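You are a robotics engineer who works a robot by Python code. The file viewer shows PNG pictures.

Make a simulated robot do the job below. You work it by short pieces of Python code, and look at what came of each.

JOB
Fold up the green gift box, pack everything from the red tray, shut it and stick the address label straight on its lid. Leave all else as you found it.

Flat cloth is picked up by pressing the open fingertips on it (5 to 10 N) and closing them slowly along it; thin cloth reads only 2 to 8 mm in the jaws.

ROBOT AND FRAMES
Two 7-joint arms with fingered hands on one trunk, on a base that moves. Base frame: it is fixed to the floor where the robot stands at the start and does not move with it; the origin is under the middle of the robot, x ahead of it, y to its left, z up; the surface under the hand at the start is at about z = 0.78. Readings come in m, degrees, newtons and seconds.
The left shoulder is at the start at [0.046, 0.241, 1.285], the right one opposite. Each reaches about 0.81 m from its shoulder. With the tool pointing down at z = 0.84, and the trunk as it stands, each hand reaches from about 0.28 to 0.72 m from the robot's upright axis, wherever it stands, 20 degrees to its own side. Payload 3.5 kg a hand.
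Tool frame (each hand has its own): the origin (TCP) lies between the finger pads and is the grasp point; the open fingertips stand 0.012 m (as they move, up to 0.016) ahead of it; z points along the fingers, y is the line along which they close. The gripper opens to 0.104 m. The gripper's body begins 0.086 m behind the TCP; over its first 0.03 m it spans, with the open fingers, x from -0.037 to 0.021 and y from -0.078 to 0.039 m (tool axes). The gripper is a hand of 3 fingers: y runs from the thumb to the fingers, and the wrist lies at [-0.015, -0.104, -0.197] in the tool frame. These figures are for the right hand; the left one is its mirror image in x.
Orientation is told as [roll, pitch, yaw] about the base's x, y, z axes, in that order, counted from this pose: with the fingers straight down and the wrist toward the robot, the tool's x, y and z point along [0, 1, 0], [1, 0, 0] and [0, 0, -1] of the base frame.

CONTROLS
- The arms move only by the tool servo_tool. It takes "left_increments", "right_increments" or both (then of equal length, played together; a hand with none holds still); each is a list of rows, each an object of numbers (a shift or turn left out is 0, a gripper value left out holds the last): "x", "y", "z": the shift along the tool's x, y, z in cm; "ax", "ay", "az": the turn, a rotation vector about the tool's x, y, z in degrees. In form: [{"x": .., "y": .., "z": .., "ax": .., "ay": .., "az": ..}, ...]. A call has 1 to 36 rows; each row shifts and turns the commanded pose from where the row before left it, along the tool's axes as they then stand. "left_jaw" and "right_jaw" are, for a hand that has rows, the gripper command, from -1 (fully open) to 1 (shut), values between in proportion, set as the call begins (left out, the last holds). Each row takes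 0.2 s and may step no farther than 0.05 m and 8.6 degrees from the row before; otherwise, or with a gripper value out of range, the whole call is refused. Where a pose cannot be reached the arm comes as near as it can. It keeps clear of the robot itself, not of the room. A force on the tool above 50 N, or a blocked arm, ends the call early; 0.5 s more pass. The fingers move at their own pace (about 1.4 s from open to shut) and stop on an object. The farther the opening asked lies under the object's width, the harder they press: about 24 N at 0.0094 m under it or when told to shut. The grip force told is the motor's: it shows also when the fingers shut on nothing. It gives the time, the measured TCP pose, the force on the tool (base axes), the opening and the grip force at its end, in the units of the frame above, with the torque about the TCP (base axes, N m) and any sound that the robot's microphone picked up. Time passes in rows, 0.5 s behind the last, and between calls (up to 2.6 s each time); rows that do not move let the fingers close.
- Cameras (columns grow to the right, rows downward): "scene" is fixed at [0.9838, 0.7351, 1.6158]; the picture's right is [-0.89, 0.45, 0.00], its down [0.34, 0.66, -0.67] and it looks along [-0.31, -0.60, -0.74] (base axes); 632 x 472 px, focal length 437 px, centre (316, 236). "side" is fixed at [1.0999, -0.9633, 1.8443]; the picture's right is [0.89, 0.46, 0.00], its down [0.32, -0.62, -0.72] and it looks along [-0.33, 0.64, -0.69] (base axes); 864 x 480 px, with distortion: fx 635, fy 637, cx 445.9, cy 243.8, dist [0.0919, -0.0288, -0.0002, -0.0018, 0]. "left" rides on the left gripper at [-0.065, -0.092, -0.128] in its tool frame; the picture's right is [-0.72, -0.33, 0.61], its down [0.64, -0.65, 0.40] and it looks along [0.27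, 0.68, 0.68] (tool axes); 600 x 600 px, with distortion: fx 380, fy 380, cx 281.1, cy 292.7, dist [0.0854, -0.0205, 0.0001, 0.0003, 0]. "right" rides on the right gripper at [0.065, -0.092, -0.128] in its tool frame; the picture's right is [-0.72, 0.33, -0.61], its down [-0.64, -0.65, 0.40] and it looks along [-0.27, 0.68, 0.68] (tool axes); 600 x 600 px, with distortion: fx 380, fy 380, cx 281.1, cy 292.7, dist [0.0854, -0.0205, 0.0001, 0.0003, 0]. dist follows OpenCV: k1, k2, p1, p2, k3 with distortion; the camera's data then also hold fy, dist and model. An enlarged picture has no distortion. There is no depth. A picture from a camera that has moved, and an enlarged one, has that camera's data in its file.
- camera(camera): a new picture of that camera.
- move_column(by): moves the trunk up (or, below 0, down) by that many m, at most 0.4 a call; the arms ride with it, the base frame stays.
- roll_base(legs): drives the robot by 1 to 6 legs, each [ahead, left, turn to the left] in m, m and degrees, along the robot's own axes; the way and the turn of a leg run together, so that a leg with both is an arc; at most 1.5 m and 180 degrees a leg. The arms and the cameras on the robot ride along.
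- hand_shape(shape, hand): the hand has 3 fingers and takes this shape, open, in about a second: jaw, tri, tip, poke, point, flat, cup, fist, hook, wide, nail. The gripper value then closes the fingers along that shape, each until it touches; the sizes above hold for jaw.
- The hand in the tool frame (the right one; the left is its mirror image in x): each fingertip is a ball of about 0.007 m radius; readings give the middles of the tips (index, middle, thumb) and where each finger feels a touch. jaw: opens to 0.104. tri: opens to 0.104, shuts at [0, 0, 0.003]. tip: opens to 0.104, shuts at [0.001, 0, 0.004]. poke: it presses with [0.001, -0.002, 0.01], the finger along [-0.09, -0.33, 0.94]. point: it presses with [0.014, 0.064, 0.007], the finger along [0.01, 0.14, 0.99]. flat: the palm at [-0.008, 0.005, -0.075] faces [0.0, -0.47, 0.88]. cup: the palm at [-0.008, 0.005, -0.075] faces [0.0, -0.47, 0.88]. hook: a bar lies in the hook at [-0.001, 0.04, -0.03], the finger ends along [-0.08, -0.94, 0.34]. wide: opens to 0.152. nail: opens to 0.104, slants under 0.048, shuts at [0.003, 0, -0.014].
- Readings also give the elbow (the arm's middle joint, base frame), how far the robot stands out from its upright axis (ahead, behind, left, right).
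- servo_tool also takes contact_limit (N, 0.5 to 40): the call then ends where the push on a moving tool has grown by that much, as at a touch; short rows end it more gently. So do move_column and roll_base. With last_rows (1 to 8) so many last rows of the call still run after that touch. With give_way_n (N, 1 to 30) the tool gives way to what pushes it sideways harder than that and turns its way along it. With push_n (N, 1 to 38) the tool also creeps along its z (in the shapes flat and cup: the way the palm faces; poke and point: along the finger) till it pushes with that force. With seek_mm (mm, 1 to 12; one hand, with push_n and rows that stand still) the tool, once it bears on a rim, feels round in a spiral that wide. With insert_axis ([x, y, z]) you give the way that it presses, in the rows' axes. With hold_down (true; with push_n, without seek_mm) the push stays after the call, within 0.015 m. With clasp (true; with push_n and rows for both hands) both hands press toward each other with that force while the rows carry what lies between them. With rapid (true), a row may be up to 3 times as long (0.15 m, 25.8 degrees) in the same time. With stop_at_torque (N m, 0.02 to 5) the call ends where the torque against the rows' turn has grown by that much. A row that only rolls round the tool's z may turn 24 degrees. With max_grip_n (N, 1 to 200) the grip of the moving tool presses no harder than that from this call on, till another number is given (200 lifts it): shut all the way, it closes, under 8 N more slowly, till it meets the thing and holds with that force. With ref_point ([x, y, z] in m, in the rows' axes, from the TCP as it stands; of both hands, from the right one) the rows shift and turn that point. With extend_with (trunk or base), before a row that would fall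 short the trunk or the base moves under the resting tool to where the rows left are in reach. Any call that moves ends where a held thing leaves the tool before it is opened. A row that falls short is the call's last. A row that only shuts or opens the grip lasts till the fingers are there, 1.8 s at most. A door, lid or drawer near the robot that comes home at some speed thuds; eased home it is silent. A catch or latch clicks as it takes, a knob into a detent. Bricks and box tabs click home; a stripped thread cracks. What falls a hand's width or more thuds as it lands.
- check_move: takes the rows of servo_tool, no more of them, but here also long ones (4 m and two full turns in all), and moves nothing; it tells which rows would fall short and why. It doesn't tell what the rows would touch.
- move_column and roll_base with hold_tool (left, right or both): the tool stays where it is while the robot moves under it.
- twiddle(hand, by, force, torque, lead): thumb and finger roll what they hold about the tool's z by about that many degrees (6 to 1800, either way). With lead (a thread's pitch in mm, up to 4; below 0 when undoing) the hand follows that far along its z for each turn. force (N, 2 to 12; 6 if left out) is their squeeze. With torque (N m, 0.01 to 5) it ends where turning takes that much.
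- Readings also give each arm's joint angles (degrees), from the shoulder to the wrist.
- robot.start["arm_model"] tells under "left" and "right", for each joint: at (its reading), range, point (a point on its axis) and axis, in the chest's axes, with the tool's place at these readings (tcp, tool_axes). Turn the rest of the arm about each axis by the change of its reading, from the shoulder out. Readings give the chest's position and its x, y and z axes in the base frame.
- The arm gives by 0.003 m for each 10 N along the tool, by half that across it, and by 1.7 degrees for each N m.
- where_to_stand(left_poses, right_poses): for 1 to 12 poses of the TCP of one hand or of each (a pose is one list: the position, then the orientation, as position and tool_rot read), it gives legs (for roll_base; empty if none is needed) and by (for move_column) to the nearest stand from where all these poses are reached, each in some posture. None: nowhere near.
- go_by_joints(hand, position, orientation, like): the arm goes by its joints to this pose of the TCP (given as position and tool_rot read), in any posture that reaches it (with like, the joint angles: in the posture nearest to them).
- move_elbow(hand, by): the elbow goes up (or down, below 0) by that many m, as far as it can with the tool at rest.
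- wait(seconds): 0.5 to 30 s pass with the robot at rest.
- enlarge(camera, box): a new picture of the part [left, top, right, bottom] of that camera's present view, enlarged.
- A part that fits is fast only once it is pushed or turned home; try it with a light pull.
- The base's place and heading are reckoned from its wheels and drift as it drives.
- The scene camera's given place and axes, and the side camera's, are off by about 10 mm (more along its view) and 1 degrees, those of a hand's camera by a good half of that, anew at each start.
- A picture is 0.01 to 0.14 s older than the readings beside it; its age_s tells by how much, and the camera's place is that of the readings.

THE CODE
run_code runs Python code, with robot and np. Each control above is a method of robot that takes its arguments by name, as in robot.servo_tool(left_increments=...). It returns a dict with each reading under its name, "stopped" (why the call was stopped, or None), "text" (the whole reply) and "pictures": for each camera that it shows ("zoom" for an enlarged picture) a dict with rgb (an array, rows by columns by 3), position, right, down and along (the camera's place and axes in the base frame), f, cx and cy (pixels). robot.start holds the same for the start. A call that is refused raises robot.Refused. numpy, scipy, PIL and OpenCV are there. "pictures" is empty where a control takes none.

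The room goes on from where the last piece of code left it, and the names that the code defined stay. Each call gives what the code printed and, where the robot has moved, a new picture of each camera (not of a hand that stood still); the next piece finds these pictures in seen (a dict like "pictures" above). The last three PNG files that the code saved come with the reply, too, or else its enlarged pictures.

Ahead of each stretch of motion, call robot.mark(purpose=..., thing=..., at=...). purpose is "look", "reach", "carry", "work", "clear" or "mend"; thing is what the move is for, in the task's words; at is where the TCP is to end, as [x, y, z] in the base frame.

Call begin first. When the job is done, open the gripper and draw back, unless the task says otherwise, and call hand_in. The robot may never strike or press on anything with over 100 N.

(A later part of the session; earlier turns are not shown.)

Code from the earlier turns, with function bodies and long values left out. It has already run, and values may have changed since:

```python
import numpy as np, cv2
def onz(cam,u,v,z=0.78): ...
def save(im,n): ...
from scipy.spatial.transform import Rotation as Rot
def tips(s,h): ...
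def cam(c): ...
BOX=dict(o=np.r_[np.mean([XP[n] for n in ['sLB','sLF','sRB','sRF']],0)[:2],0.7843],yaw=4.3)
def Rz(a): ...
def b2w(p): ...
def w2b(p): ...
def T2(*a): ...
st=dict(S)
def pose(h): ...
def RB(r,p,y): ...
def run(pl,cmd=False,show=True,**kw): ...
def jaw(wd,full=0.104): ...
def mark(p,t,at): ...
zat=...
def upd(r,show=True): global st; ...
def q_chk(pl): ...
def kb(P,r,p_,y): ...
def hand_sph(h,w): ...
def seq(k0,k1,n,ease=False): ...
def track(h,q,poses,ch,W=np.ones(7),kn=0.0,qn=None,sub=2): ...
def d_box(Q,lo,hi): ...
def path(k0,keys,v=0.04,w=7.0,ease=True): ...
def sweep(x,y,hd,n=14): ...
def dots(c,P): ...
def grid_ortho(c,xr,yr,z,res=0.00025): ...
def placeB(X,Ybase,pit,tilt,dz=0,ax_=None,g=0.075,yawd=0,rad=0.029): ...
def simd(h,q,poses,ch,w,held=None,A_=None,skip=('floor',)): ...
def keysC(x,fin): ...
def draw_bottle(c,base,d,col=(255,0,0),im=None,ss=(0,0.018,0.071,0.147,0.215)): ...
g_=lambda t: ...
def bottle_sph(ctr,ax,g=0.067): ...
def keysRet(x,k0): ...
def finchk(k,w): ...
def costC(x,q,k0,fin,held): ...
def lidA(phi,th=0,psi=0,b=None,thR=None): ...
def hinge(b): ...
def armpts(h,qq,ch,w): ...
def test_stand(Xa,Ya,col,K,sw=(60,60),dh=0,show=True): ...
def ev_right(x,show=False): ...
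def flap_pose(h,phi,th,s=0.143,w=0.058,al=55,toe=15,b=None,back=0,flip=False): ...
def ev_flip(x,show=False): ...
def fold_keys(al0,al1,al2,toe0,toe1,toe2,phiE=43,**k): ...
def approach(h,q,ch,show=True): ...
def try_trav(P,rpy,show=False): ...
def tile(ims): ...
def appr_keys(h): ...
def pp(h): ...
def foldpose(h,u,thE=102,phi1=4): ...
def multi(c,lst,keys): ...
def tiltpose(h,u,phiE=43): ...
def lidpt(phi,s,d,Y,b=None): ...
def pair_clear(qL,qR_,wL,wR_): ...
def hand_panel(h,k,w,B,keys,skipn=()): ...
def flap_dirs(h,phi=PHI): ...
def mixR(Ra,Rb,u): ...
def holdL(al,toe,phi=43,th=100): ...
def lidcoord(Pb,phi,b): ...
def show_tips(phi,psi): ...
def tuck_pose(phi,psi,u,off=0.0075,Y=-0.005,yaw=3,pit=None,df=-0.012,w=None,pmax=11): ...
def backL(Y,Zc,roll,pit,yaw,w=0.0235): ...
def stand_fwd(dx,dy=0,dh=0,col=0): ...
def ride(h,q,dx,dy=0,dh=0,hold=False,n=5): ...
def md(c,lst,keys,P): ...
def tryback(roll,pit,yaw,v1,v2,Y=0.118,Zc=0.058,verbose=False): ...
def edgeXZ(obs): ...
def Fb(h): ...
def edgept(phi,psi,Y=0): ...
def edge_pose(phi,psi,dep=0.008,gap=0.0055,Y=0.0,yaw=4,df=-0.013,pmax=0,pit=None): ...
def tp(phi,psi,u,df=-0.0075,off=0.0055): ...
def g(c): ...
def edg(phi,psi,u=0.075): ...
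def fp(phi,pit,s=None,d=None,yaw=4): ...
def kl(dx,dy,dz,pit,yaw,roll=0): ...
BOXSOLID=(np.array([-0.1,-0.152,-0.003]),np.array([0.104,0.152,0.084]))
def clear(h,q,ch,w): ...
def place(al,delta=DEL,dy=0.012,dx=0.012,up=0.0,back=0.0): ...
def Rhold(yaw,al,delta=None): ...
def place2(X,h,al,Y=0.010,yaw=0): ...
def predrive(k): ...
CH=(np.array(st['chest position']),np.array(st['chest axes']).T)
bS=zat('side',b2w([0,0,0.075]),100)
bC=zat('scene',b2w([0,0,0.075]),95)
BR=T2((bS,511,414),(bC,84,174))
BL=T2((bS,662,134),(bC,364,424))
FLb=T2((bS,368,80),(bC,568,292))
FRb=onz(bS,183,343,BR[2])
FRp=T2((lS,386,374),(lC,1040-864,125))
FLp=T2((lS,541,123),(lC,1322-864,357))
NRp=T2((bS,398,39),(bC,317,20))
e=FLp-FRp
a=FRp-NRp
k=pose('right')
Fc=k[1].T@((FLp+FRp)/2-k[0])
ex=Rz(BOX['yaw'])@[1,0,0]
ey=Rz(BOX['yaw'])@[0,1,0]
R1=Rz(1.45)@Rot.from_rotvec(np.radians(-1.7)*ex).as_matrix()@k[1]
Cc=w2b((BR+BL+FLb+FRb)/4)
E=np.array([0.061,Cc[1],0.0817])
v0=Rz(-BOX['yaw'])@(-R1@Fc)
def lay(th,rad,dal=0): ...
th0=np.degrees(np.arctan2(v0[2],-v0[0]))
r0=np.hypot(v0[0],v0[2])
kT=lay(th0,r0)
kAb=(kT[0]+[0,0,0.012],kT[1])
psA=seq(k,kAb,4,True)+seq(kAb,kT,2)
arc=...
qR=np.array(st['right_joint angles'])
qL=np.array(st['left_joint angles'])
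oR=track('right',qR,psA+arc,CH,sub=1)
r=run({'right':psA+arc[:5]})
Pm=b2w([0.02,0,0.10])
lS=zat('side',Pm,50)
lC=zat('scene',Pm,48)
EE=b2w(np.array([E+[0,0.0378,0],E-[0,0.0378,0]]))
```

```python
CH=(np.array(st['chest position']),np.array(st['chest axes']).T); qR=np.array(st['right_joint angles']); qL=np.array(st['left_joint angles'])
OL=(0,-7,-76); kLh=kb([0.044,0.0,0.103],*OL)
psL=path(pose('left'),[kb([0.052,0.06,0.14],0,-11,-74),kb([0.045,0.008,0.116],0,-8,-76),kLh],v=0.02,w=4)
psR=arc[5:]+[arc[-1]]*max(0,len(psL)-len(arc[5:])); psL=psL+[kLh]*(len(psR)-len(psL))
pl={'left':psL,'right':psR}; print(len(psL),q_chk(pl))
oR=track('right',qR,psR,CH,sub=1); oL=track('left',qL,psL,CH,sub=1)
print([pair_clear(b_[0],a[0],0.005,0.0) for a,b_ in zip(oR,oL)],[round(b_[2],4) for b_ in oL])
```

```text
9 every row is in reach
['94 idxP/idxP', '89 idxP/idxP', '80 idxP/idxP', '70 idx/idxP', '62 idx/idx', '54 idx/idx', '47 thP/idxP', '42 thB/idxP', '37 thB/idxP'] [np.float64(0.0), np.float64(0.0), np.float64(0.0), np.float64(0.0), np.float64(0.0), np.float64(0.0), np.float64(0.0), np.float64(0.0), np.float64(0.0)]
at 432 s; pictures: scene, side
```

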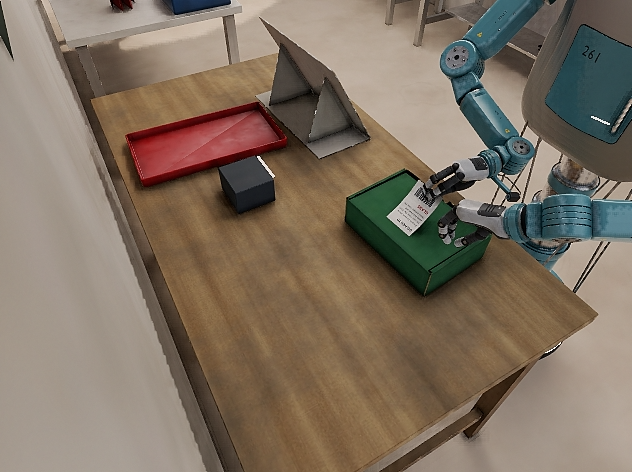

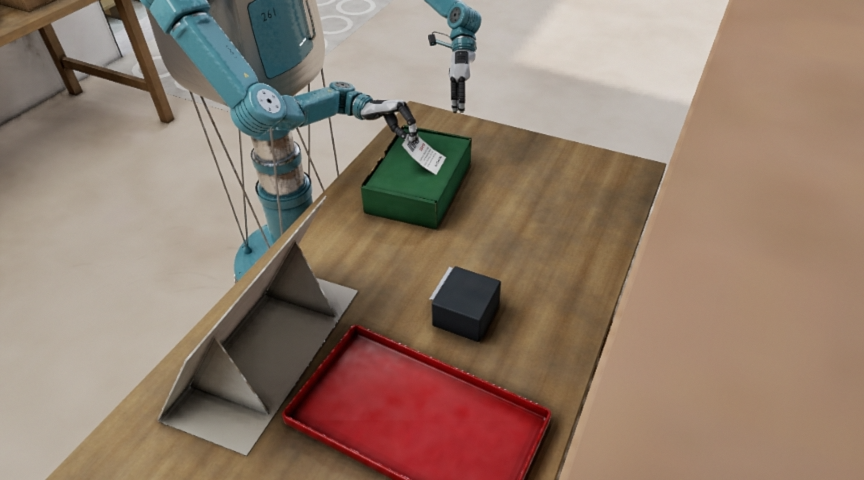

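```python
mark('carry','address label',arc[-1][0])
r=run(pl)
print(r.get('heard'))
Pm=b2w([0.01,0,0.095])
lS=zat('side',Pm,50); lC=zat('scene',Pm,48); cl=cam('left')
save(dots(lS,EE),'a.png'); save(dots(lC,EE),'b.png'); save(dots(cl,EE),'c.png')
```

```text
t 434.4 stopped: None
  left [0.4757, 0.1838, 0.8877] box [ 0.0445 -0.002   0.1034] [0.1, -6.9, -68.7] F [-0.5, 0.1, 0.0] w 0.0045 g 0.1 q [61.9, 4.0, -68.7, 45.1, 85.1, -44.1, -45.9]
  right [0.396, 0.1849, 0.8934] box [-0.0343  0.0095  0.1091] [-22.8, -48.4, 11.3] F [-0.2, -1.0, -0.1] w 0.0003 g 12.2 q [45.0, 10.6, -101.5, 83.1, -45.3, -93.2, 96.0]
   right_touch [[0.0052, -0.0013, 0.0027], [-0.0118, -0.0009, 0.0009], [-0.0003, -0.0013, 0.002]]
   left joints allow a turn about the tool's z of [10.0, -10.0]
   right joints allow a turn about the tool's z of [60.0, -280.0]
None
at 434 s; pictures: scene, right, left, side, a.png, b.png, c.png
```

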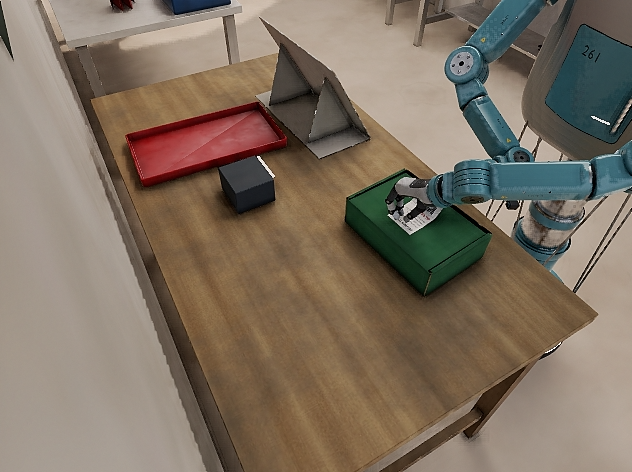

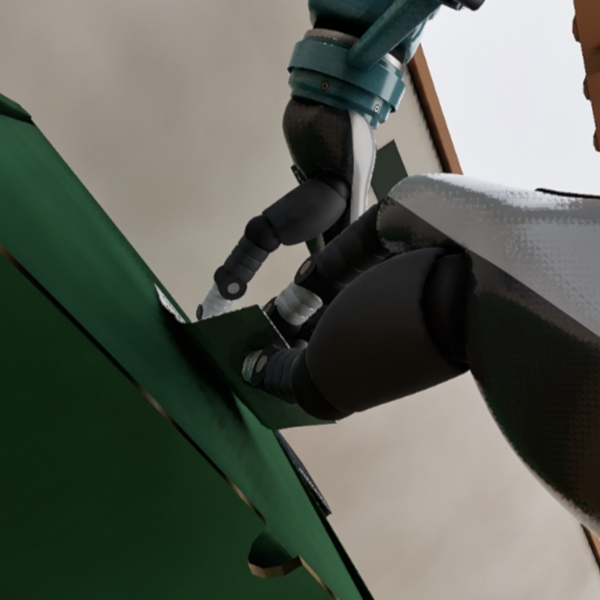

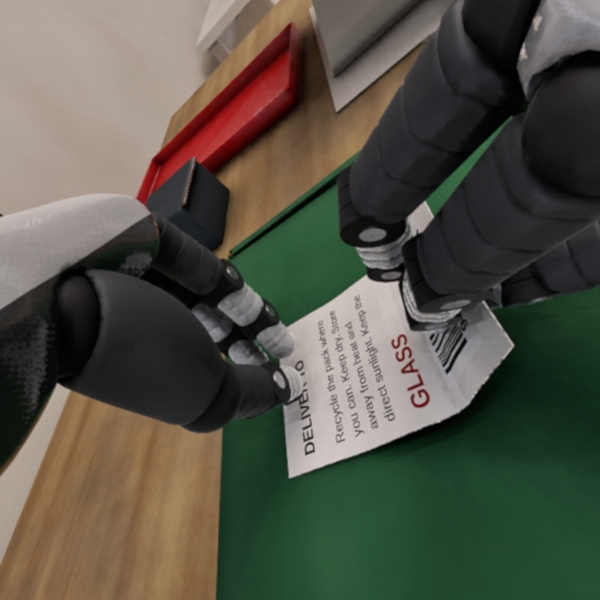

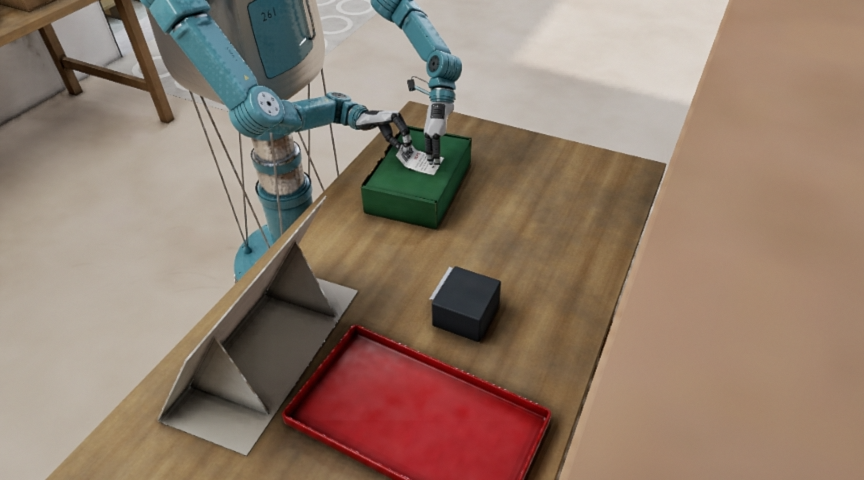

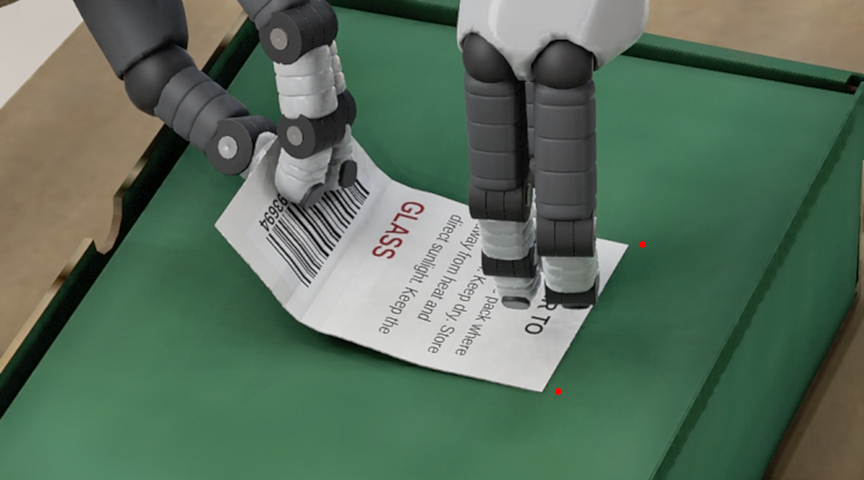

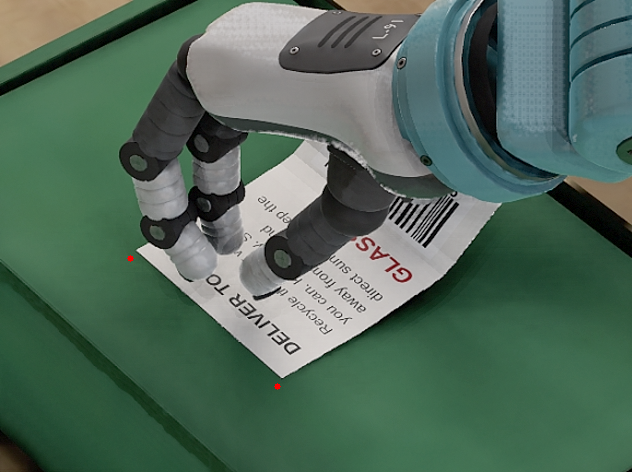

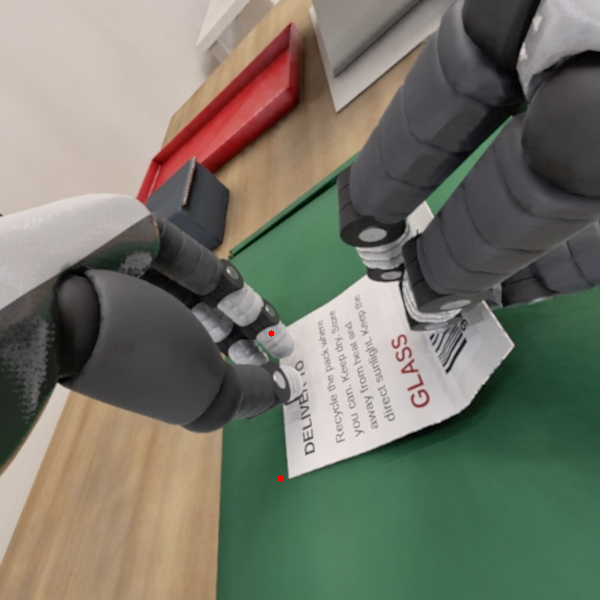

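```python
FLp=T2((lS,628,245),(lC,283,378)); FRp=T2((lS,543,391),(lC,136,250)); e=w2b(FLp)-w2b(FRp)
print(w2b(FLp).round(4),w2b(FRp).round(4),'yaw rel',np.degrees(np.arctan2(-e[0],e[1])))
print(w2b(tips(st,'left')).round(4))
```

```text
[0.057  0.0347 0.0819] [ 0.0569 -0.0409  0.0822] yaw rel -0.0627840831627416
[[ 0.0407 -0.013   0.1   ]
 [ 0.0575 -0.0102  0.1012]
 [ 0.0421  0.0071  0.0997]]
at 434 s; pictures: none, as the robot has not moved
```

```python
kL1=kb([0.036,0.0,0.097],*OL); kL2=kb([0.036,0.0,0.0935],*OL)
mark('work','address label',kL2[0])
r=run({'left':seq(pose('left'),kL1,2)+[kL2]})
print(Fb('left'))
r=upd(robot.servo_tool(left_increments=[{}]*5,push_n=9,hold_down=True)); print(r['text'][:300].replace('\n',' | '))
print(r.get('heard'),Fb('left'),st['left_fingertips'])
lS=zat('side',Pm,50); lC=zat('scene',Pm,48)
EE=np.array([FLp,FRp]); save(dots(lS,EE),'a.png'); save(dots(lC,EE),'b.png')
```

```text
t 435.2 stopped: None
  left [0.4658, 0.1861, 0.8789] box [0.035  0.0016 0.0946] [0.1, -6.9, -68.7] F [0.3, 1.2, 1.5] w 0.0045 g 0.0 q [60.3, 5.8, -69.4, 48.7, 83.5, -42.9, -43.7]
  right [0.3958, 0.1852, 0.8935] box [-0.0345  0.0098  0.1092] [-22.8, -48.4, 11.3] F [1.0, -0.4, 0.4] w 0.0003 g 11.5 q [45.0, 10.6, -101.6, 83.1, -45.3, -93.2, 96.0]
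   left_touch [None, None, [-0.0037, -0.0127, 0.0121]]
   right_touch [[0.0055, -0.0005, 0.0016], [-0.011, -0.0007, 0.0022], [0.0006, -0.0022, 0.0019]]
   left joints allow a turn about the tool's z of [10.0, -10.0]
[0.5 1.2 1.5]
t 436.6 stopped: None
  left [0.4665, 0.1853, 0.877] box [0.0356 0.0007 0.0927] [0.0, -6.9, -68.7] F [-2.4, 2.2, 8.8] w 0.0027 g 0.1 q [60.4, 5.4, -69.2, 48.1, 83.6, -43.1, -44.1]
  right [0.3957, 0.1865, 0.8914] box [-0.0344  0.0111  0.1071] [-22.8, -48.5, 11.4] F [1.3, -0.1, -0.4] w 0.0003 g 12.2 q [45.0, 10.5, -101.5, 83.0, -45.3, -93.2, 96.0]
   left_mean force [-1.62, 1.7, 7.93]
   left_still pressing with 9
   left_touch [None, None, [-0.0037, -0.0125, 0.0119]]
   right_mean force [0.67, -0.17, 0.07]
   right_touch [[0.0063, -0.0009, 0.0028], [-0.0109, -0.0011, 0.0017], [0.0001, -0.0023, 0.0016]]
   left joints allow a turn about the tool's z of [10.0, -10.0]
t: 436.6 | left_position: [0.4665, 0.1853, 0.877] | left_tool_rot: [0.0, -6.9, -68.7] | left_contact_force: [-2.4, 2.2, 8.8] | left_mean force: [-1.62, 1.7, 7.93] | left_still pressing with: 9 | left_wrist_torque: [0.14, 0.11, 0.04] | left_grip_width: 0.0027 | left_gripper_force: 0.1 | left_shape: jaw | left_fingertips
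None [-2.1  2.5  8.8] [[-0.0064, 0.0093, 0.0045], [0.0106, 0.0107, 0.0035], [0.0001, -0.0105, 0.0031]]
at 437 s; pictures: scene, left, side, a.png, b.png
```

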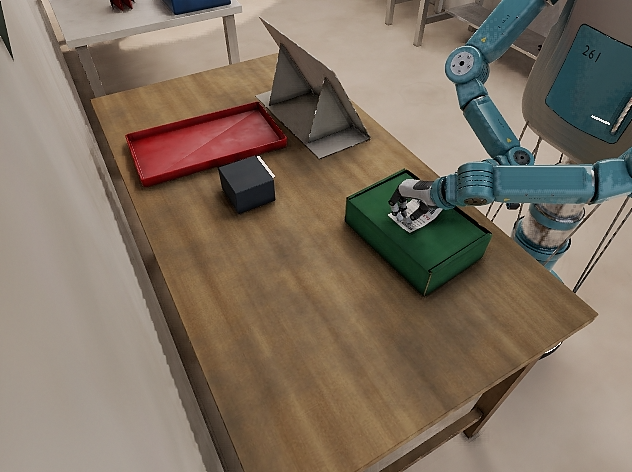

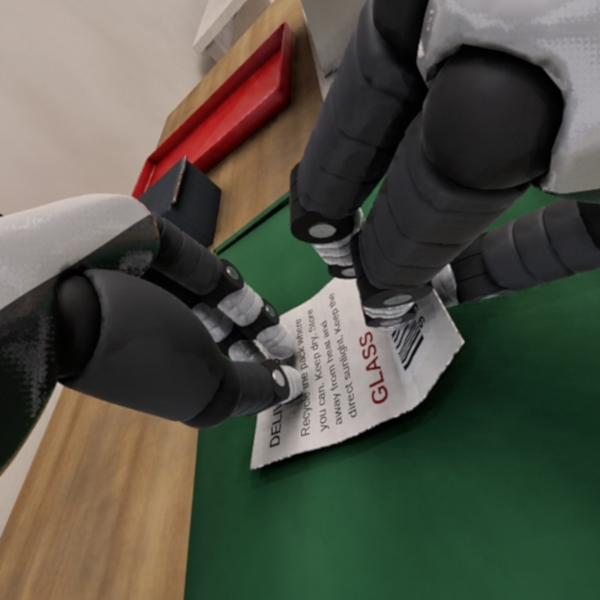

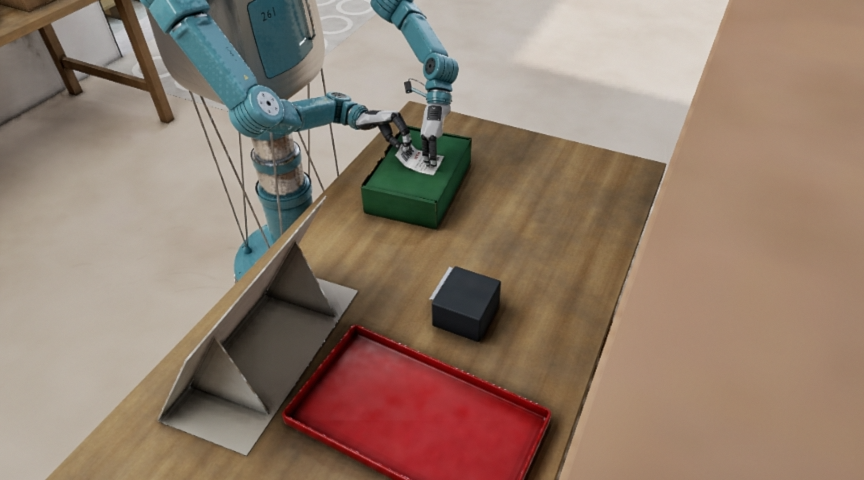

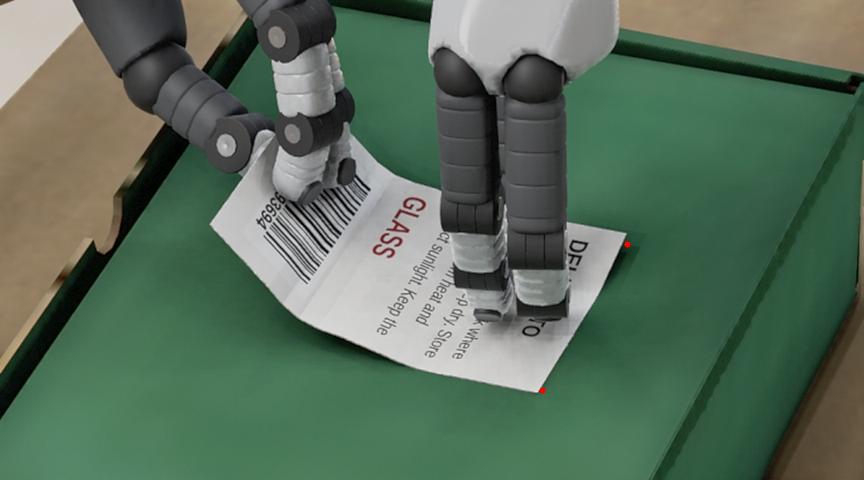

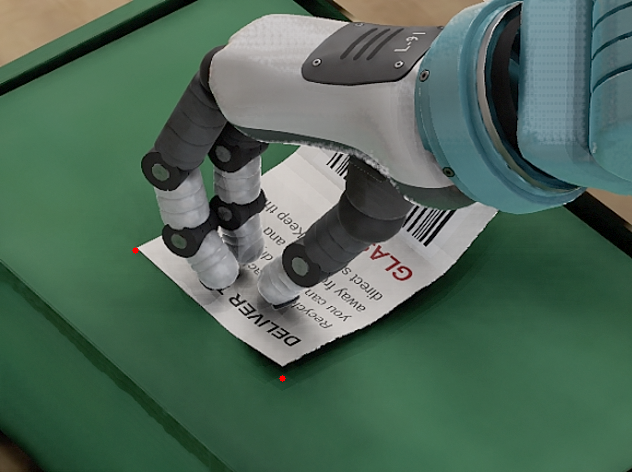

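```python
CH=(np.array(st['chest position']),np.array(st['chest axes']).T); qR=np.array(st['right_joint angles']); qL=np.array(st['left_joint angles'])
k0=pose('right'); PR=w2b(k0[0])
first=[(b2w(PR+[0,0,0.002]),k0[1]),(b2w(PR+[-0.002,0,0.004]),k0[1]),(b2w(PR+[-0.010,0,0.005]),k0[1]),(b2w(PR+[-0.022,0,0.007]),k0[1]),(b2w(PR+[-0.034,-0.003,0.012]),k0[1])]
kRe=kb([-0.075,-0.15,0.19],-8,-42,0)
rest=path(first[-1],[(b2w(PR+[-0.045,-0.04,0.04]),mixR(k0[1],kRe[1],0.2)),kRe],v=0.028,w=5)
ps=first+rest; print(len(ps),q_chk({'right':ps}))
oR=track('right',qR,ps,CH,sub=1)
for a,kk in zip(oR,ps):
    Hs,r_,nm=hand_sph('right',0.022); Q=w2b(kk[0]+Hs@kk[1].T); d=d_box(Q,*BOXSOLID)-r_
    print(w2b(kk[0]).round(3),a[0].round(0),'%.0f %s'%(d.min()*1000,nm[d.argmin()]),clear('right',a[0],CH,0.02)[0]['board'],pair_clear(qL,a[0],0.005,0.022))
oL=track('left',qL,seq(pose('left'),kb([-0.05,0,0.094],0,0,-80),8),CH,sub=1); print(oL[-1][0].round(0),oL[-1][2],pair_clear(oL[-1][0],oR[-1][0],0.02,0.02))
```

```text
12 every row is in reach
[-0.034  0.011  0.109] [  45.   10. -101.   83.  -45.  -93.   96.] 2 th 254 upper 26 thB/idxP
[-0.036  0.011  0.111] [  45.   11. -102.   84.  -45.  -94.   95.] 4 th 253 upper 28 thB/idxP
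[-0.044  0.011  0.112] [  45.   11. -102.   86.  -46.  -95.   95.] 5 th 253 upper 32 cam/idxP
[-0.056  0.011  0.114] [  44.   12. -103.   88.  -47.  -97.   94.] 7 th 252 upper 36 cam/idxP
[-0.068  0.008  0.119] [  44.   13. -103.   91.  -47.  -99.   93.] 12 th 250 upper 41 cam/idxP
[-0.073 -0.002  0.128] [  45.   16. -103.   96.  -47.  -99.   92.] 21 th 243 upper 49 cam/idxP
[-0.078 -0.02   0.142] [  46.   21. -103.  103.  -47.  -99.   91.] 35 th 235 upper 65 cam/idxP
[-0.082 -0.049  0.157] [  48.   28. -103.  111.  -45.  -97.   92.] 50 th 231 upper 84 palm/idx
[-0.083 -0.083  0.172] [  50.   37. -102.  119.  -42.  -92.   94.] 66 th 240 upper 100 idxP/idx
[-0.081 -0.114  0.183] [  53.   45. -102.  123.  -40.  -86.   97.] 76 th 254 mid 116 idxP/idx
[-0.078 -0.136  0.188] [  54.   50. -101.  124.  -39.  -81.   99.] 82 th 232 mid 129 idxP/idx
[-0.075 -0.15   0.19 ] [  55.   54. -101.  125.  -38.  -78.  101.] 84 th 218 mid 137 idxP/idx
[ 60.  13. -79.  74.  68. -48. -18.] 1.0846394255178247e-14 95 idxP/idx
at 437 s; pictures: scene, side
```

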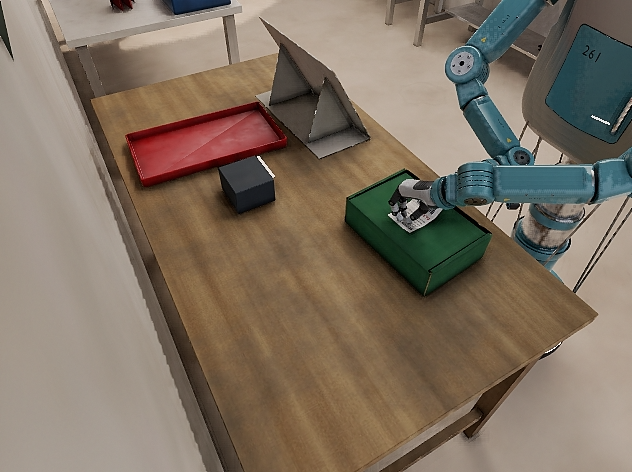

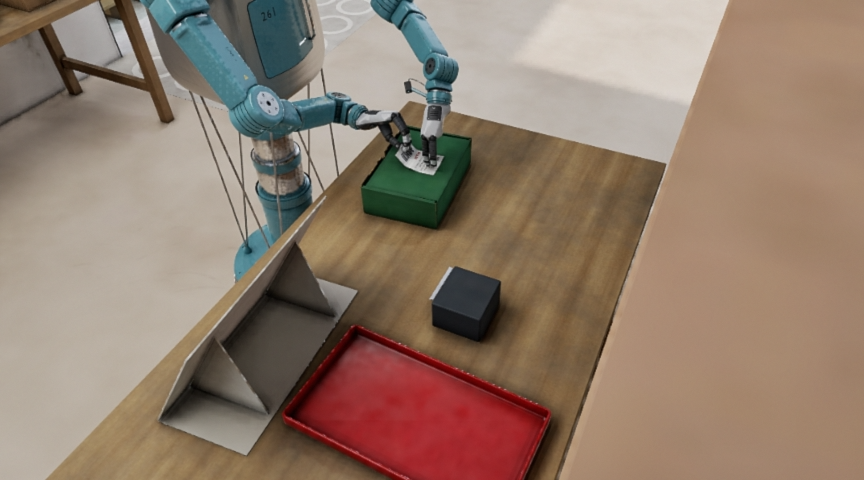

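```python
first=[(b2w(PR+[0,0,0.001]),k0[1]),(b2w(PR+[0,0,0.003]),k0[1]),(b2w(PR+[-0.001,0,0.004]),k0[1])]+first[2:]
mark('clear','address label',kRe[0])
r=run({'right':first},right_jaw=jaw(0.022))
print(r.get('heard'),Fb('left'),st['right_fingertips'])
lS=zat('side',Pm,50); lC=zat('scene',Pm,48)
save(dots(lS,EE),'a.png'); save(dots(lC,EE),'b.png'); save(cam('left')['rgb'],'c.png')
```

```text
t 440.0 stopped: None
  left [0.4658, 0.1856, 0.8792] box [0.035  0.0011 0.0949] [0.0, -6.9, -68.7] F [-1.2, 1.6, 9.2] w 0.0038 g 0.1 q [60.3, 5.1, -69.2, 47.7, 83.6, -43.1, -44.2]
  right [0.3614, 0.1789, 0.9036] box [-0.0694  0.008   0.1193] [-22.7, -48.4, 11.3] F [0.4, -0.2, -1.2] w 0.0218 g 0.1 q [43.9, 13.3, -103.4, 91.6, -47.1, -98.9, 93.1]
   left_still pressing with 9
   left_touch [None, None, [-0.0024, -0.0143, 0.0115]]
   right joints allow a turn about the tool's z of [70.0, -290.0]
None [-1.   1.7  9.2] [[0.006, 0.0175, 0.0047], [-0.0103, 0.018, 0.0038], [0.0001, -0.0192, 0.0032]]
at 440 s; pictures: scene, right, side, a.png, b.png, c.png
```

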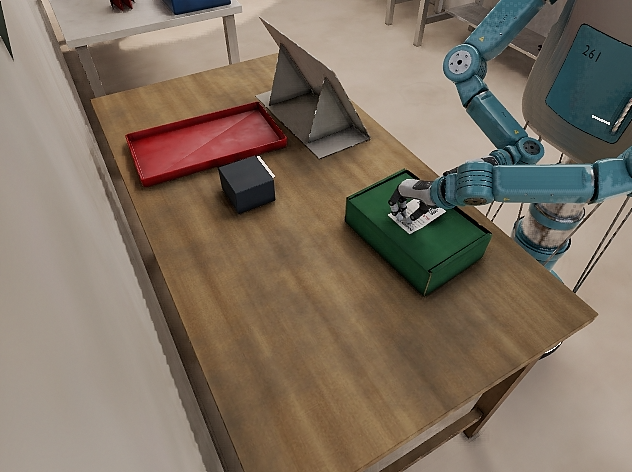

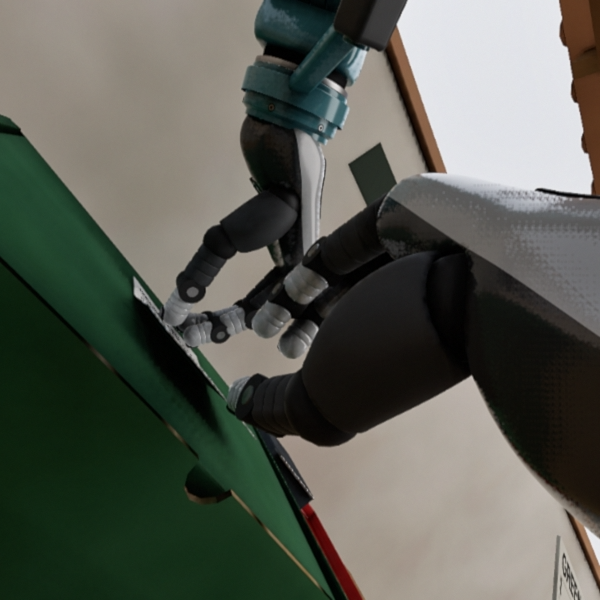

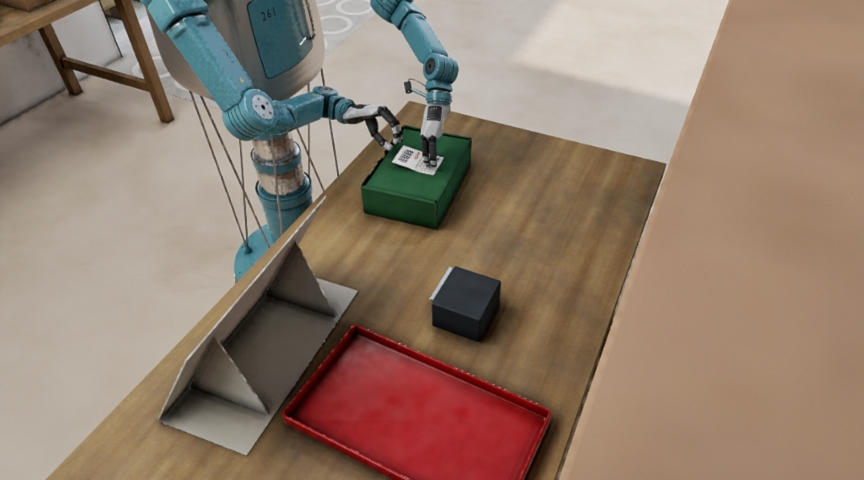

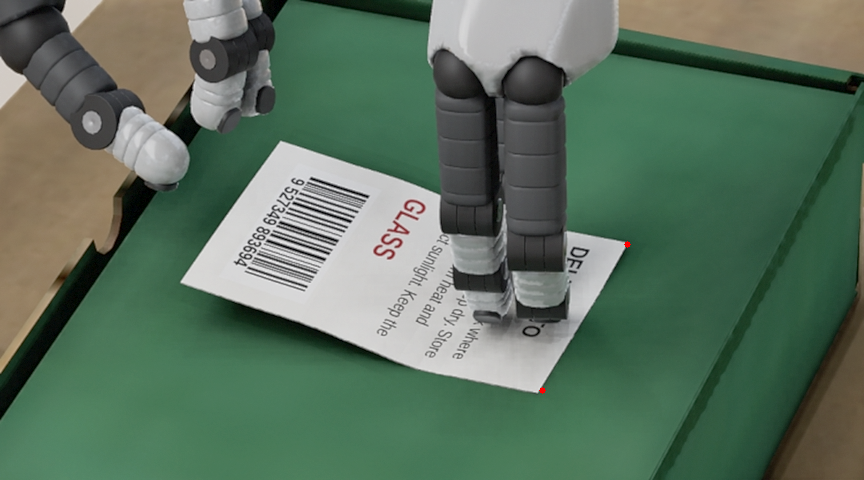

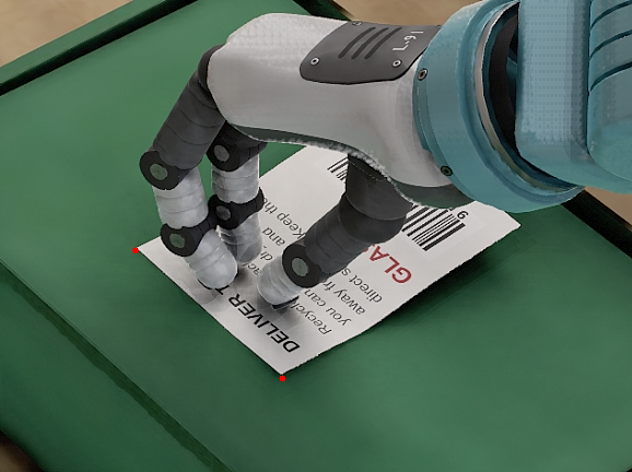

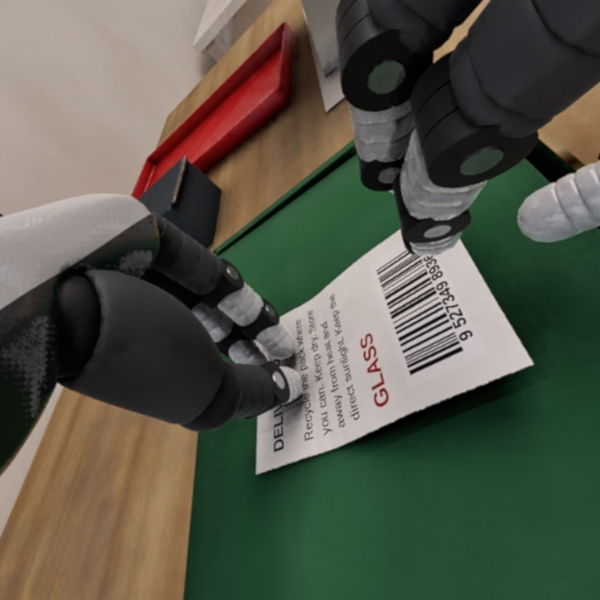

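```python
rest=path(pose('right'),[(b2w(PR+[-0.045,-0.04,0.045]),mixR(k0[1],kRe[1],0.2)),kRe],v=0.028,w=5)
mark('clear','address label',kRe[0])
r=run({'right':rest},right_jaw=-1)
kL=pose('left'); PL=w2b(kL[0]); kW1=kb(PL+[-0.016,0,0],0,-2,-78)
mark('work','address label',kW1[0])
r=run({'left':seq(kL,kW1,4)},push_n=7,hold_down=True)
print(r.get('heard'),Fb('left'),st['left_fingertips'])
lS=zat('side',Pm,50); lC=zat('scene',Pm,48)
save(dots(lS,EE),'a.png'); save(dots(lC,EE),'b.png')
```

```text
t 441.9 stopped: None
  left [0.4659, 0.1858, 0.879] box [0.0351 0.0013 0.0947] [0.1, -6.9, -68.7] F [-2.1, 2.6, 9.5] w 0.0043 g 0.1 q [60.4, 5.3, -69.2, 48.0, 83.5, -43.1, -44.1]
  right [0.3779, 0.0183, 0.9742] box [-0.0739 -0.1534  0.1899] [-8.3, -42.2, 7.1] F [-0.6, -0.5, -1.5] w 0.0979 g 0.2 q [55.4, 54.2, -101.1, 124.8, -38.0, -77.6, 101.1]
   left_still pressing with 9
   left_touch [None, None, [-0.0026, -0.0131, 0.0112]]
   right joints allow a turn about the tool's z of [130.0, -90.0]
t 443.2 stopped: None
  left [0.452, 0.1835, 0.8767] box [0.021  0.0008 0.0924] [-0.1, -1.9, -70.3] F [1.9, 0.4, 5.4] w 0.0039 g 0.1 q [61.8, 4.9, -72.3, 50.3, 79.9, -46.6, -38.3]
  right [0.3786, 0.0178, 0.9748] box [-0.0733 -0.154   0.1905] [-8.3, -42.2, 7.1] F [-0.9, 0.0, 0.2] w 0.0979 g 0.1 q [55.5, 54.1, -101.0, 124.7, -37.9, -77.8, 100.9]
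   left_still pressing with 7
   left_touch [None, None, [-0.0022, -0.0123, 0.0115]]
   left joints allow a turn about the tool's z of [20.0, -110.0]
None [1.9 0.1 5.4] [[-0.0064, 0.0093, 0.0045], [0.0106, 0.0107, 0.0035], [0.0008, -0.0085, 0.0027]]
at 443 s; pictures: scene, right, left, side, a.png, b.png
```

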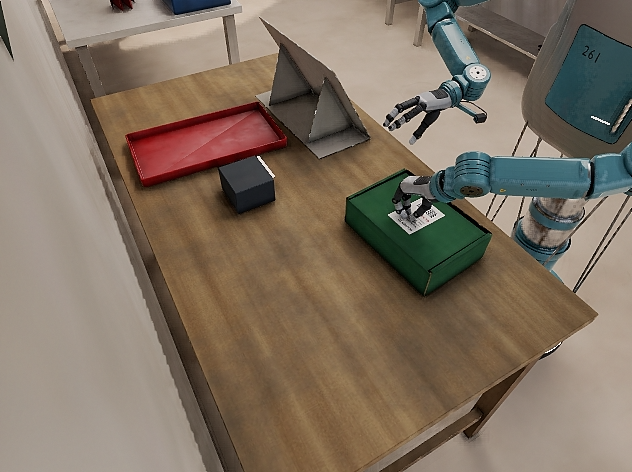

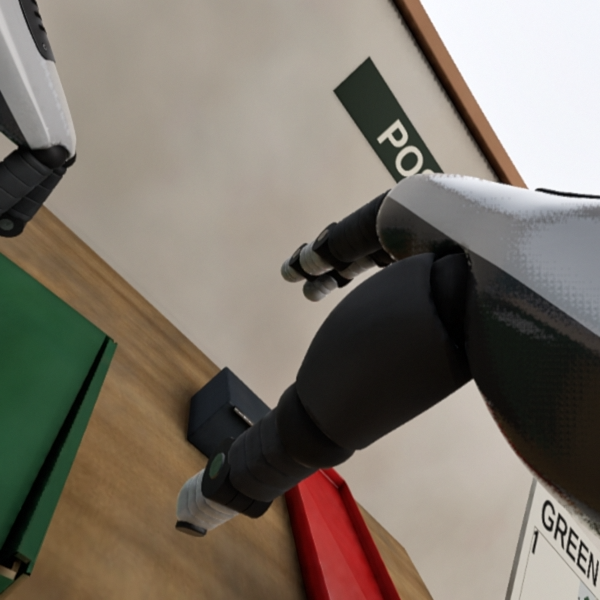

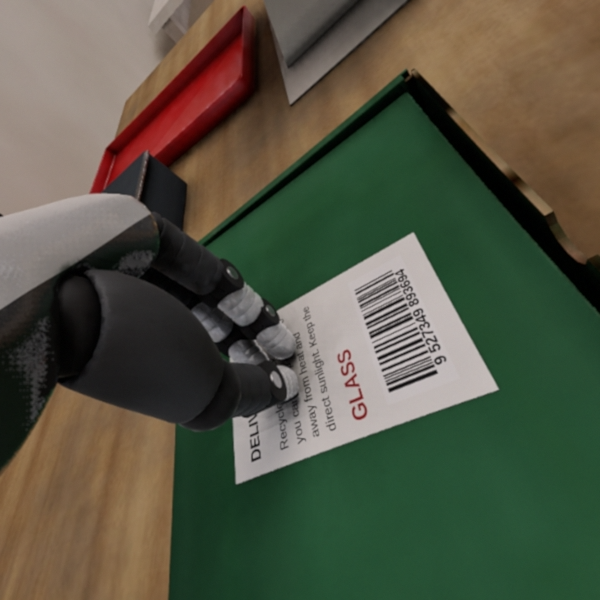

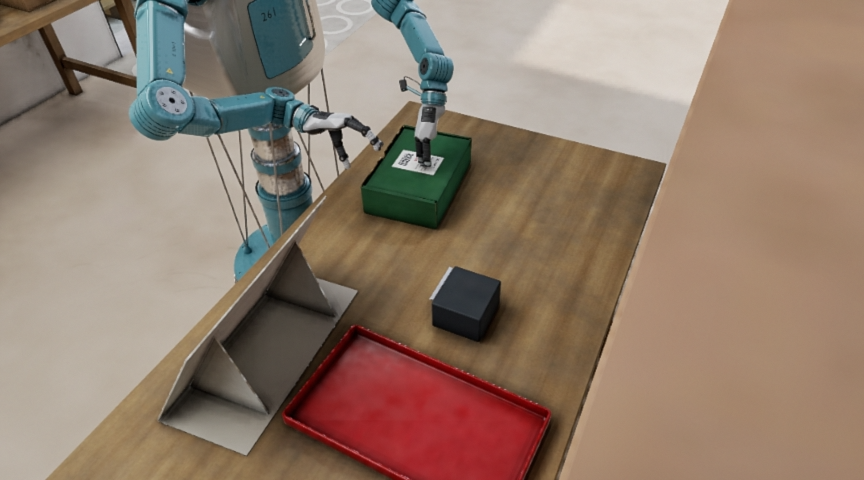

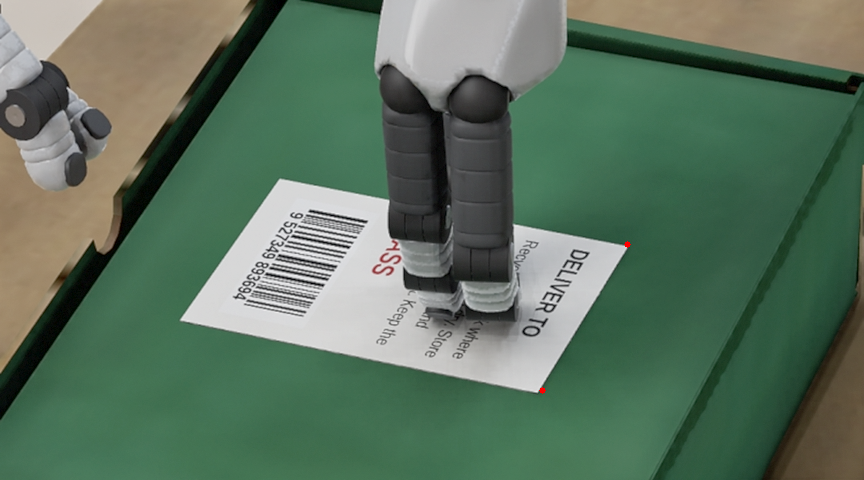

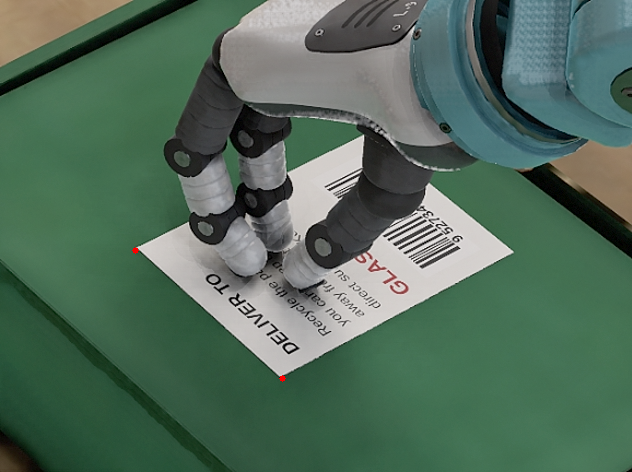

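```python
CT=np.array([-0.002,-0.0125,0.0115]); kL=pose('left'); c0_=w2b(kL[0]+kL[1]@CT); print(c0_)
def rub(X,Y,pit=-8,yaw=-66,Z0=None):
    R=RB(0,pit,yaw); Z_=(c0_[2] if Z0 is None else Z0)+(X-c0_[0])*0.0225
    return (b2w([X,Y,Z_])-R@CT,R)
ps=seq(kL,rub(-0.046,0.008),7)
print(q_chk({'left':ps}))
mark('work','address label',ps[-1][0])
r=run({'left':ps},push_n=8,hold_down=True)
print(r.get('heard'),Fb('left'),st['left_fingertips'])
lS=zat('side',Pm,50); lC=zat('scene',Pm,48)
save(dots(lS,EE),'a.png'); save(dots(lC,EE),'b.png')
```

```text
[0.01645474 0.01220362 0.08049539]
every row is in reach
t 447.0 stopped: None
  left [0.3918, 0.1737, 0.8763] box [-0.04   -0.0011  0.092 ] [-0.2, -8.1, -58.6] F [2.7, 0.5, 6.8] w 0.0048 g 0.0 q [52.5, 16.5, -74.3, 80.8, 49.4, -40.2, 2.1]
  right [0.3784, 0.018, 0.9749] box [-0.0735 -0.1537  0.1906] [-8.3, -42.2, 7.2] F [-1.1, -0.2, 0.1] w 0.0979 g 0.1 q [55.5, 54.1, -101.0, 124.7, -37.9, -77.7, 100.9]
   left_still pressing with 8
   left_touch [None, None, [-0.0026, -0.0116, 0.0116]]
   left joints allow a turn about the tool's z of [70.0, -90.0]
None [2.7 0.1 6.8] [[-0.0064, 0.0093, 0.0045], [0.0106, 0.0107, 0.0035], [-0.0001, -0.0095, 0.003]]
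at 447 s; pictures: scene, left, side, a.png, b.png
```

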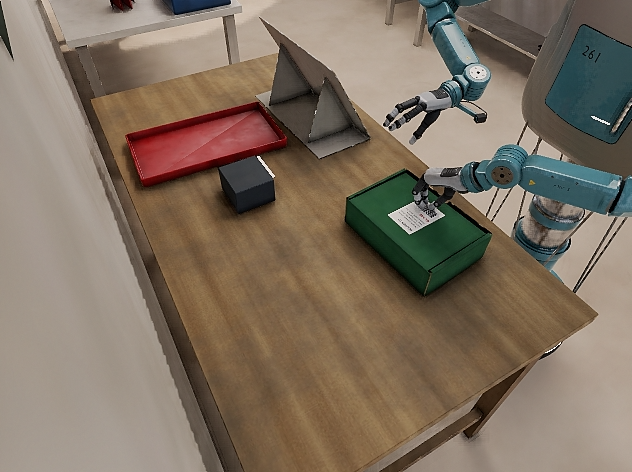

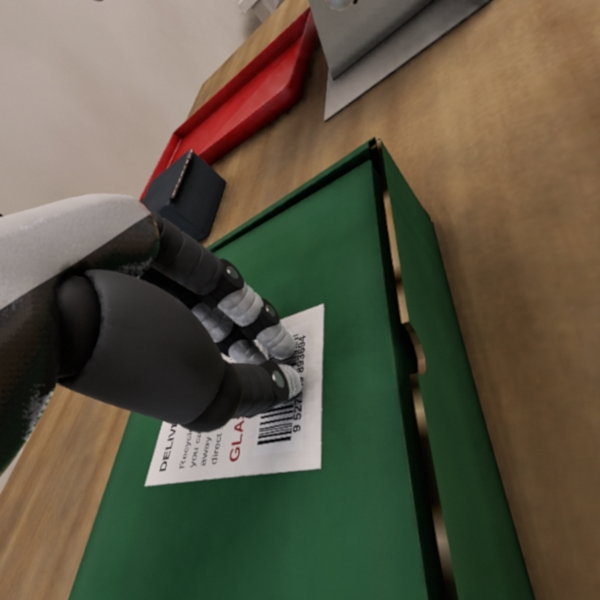

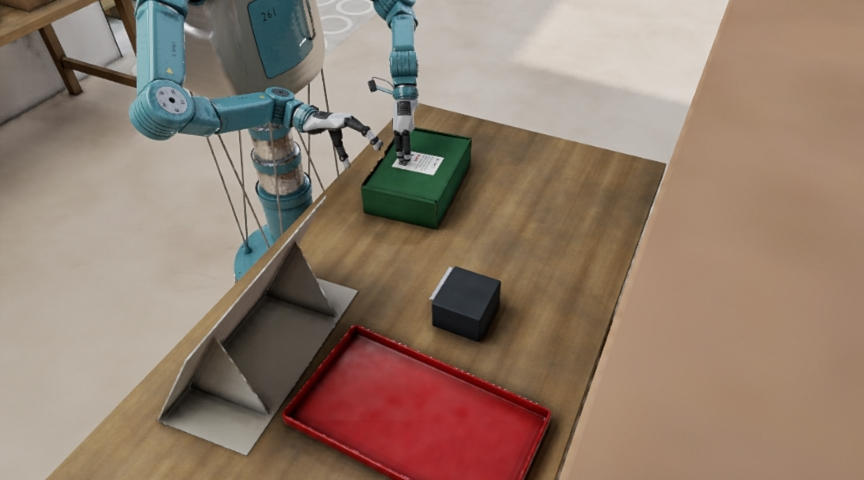

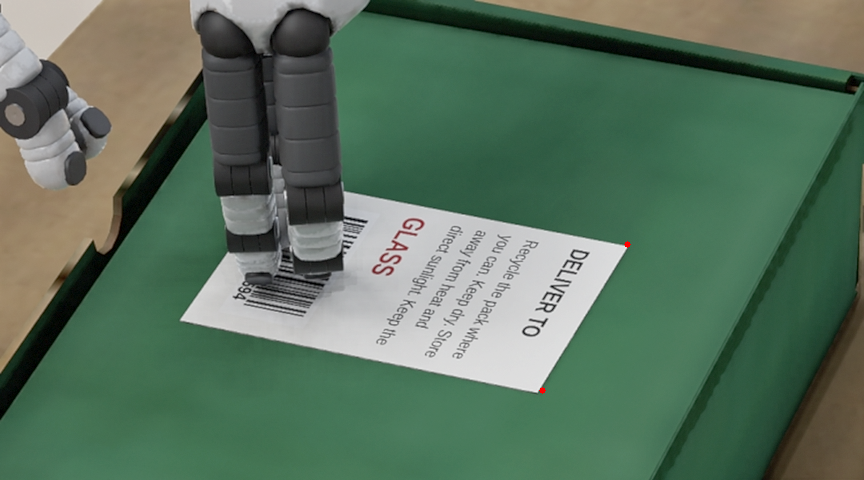

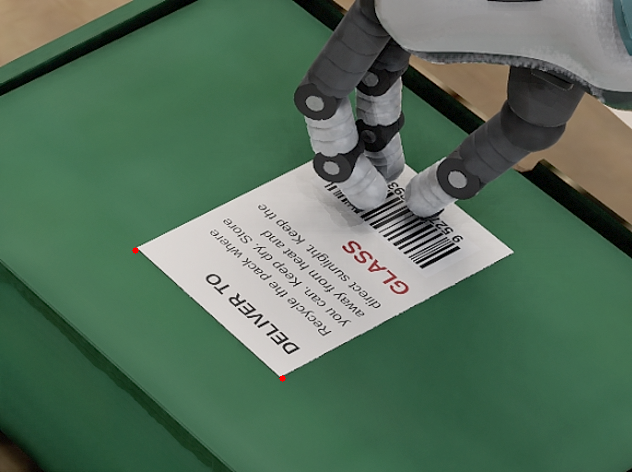

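```python
kL=pose('left'); c0_=w2b(kL[0]+kL[1]@CT); print(c0_)
wp=[(-0.046,-0.028,3),(0.047,-0.028,8),(0.047,0.023,5),(-0.046,0.023,8)]
ps=[]; prev=kL
for X,Y,n in wp:
    kk=rub(X,Y,-9,-62); ps+=seq(prev,kk,n); prev=kk
print(len(ps),q_chk({'left':ps}))
CH=(np.array(st['chest position']),np.array(st['chest axes']).T); qR=np.array(st['right_joint angles']); qL=np.array(st['left_joint angles'])
oL=track('left',qL,ps,CH,sub=1); print(max(o[2] for o in oL),max(np.linalg.norm(o[1][5]-o[1][1]) for o in oL),[pair_clear(o[0],qR,0.005,0.1) for o in oL[:5]])
```

```text
[-0.04619527  0.00789698  0.07886044]
24 every row is in reach
4.810351419349938e-12 0.5599918621989847 ['106 cam/cam', '94 cam/cam', '81 cam/cam', '88 idxP/idx', '89 idxP/idx']
at 449 s; pictures: scene, side
```

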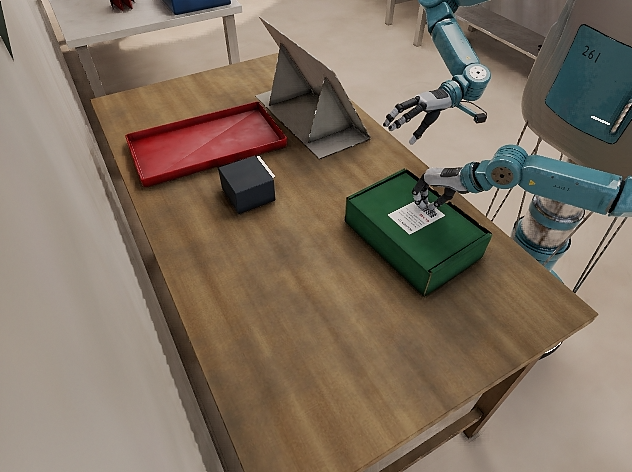

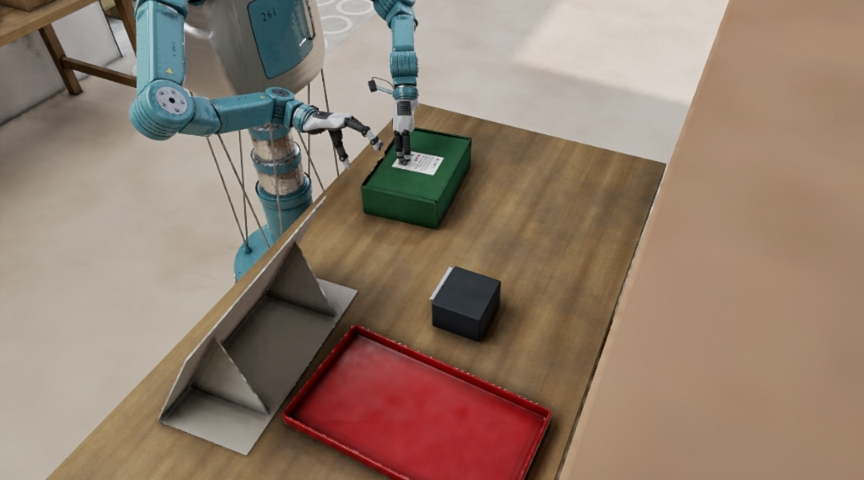

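```python
mark('work','address label',ps[-1][0])
r=run({'left':ps},push_n=8.5)
print(r.get('heard'),Fb('left'),st['left_fingertips'],w2b(pose('left')[0]+pose('left')[1]@CT))
lS=zat('side',Pm,50); lC=zat('scene',Pm,48)
save(dots(lS,EE),'a.png'); save(dots(lC,EE),'b.png')
```

```text
t 454.4 stopped: None
  left [0.3917, 0.1894, 0.8776] box [-0.038   0.0145  0.0933] [0.5, -9.0, -54.5] F [2.7, 1.0, 9.0] w 0.0056 g 0.0 q [47.7, 18.6, -69.1, 85.4, 41.7, -42.9, 6.4]
  right [0.3784, 0.0179, 0.975] box [-0.0735 -0.1538  0.1907] [-8.3, -42.2, 7.2] F [-0.6, -0.7, 0.3] w 0.0979 g 0.0 q [55.5, 54.1, -101.0, 124.7, -37.9, -77.7, 100.9]
   left_touch [None, None, [-0.0077, -0.0159, 0.0117]]
   left joints allow a turn about the tool's z of [80.0, -80.0]
None [2.8 0.6 9. ] [[-0.0064, 0.0093, 0.0045], [0.0106, 0.0107, 0.0035], [-0.0027, -0.0111, 0.0029]] [-0.04466028  0.02288808  0.07996935]
at 454 s; pictures: scene, left, side, a.png, b.png
```

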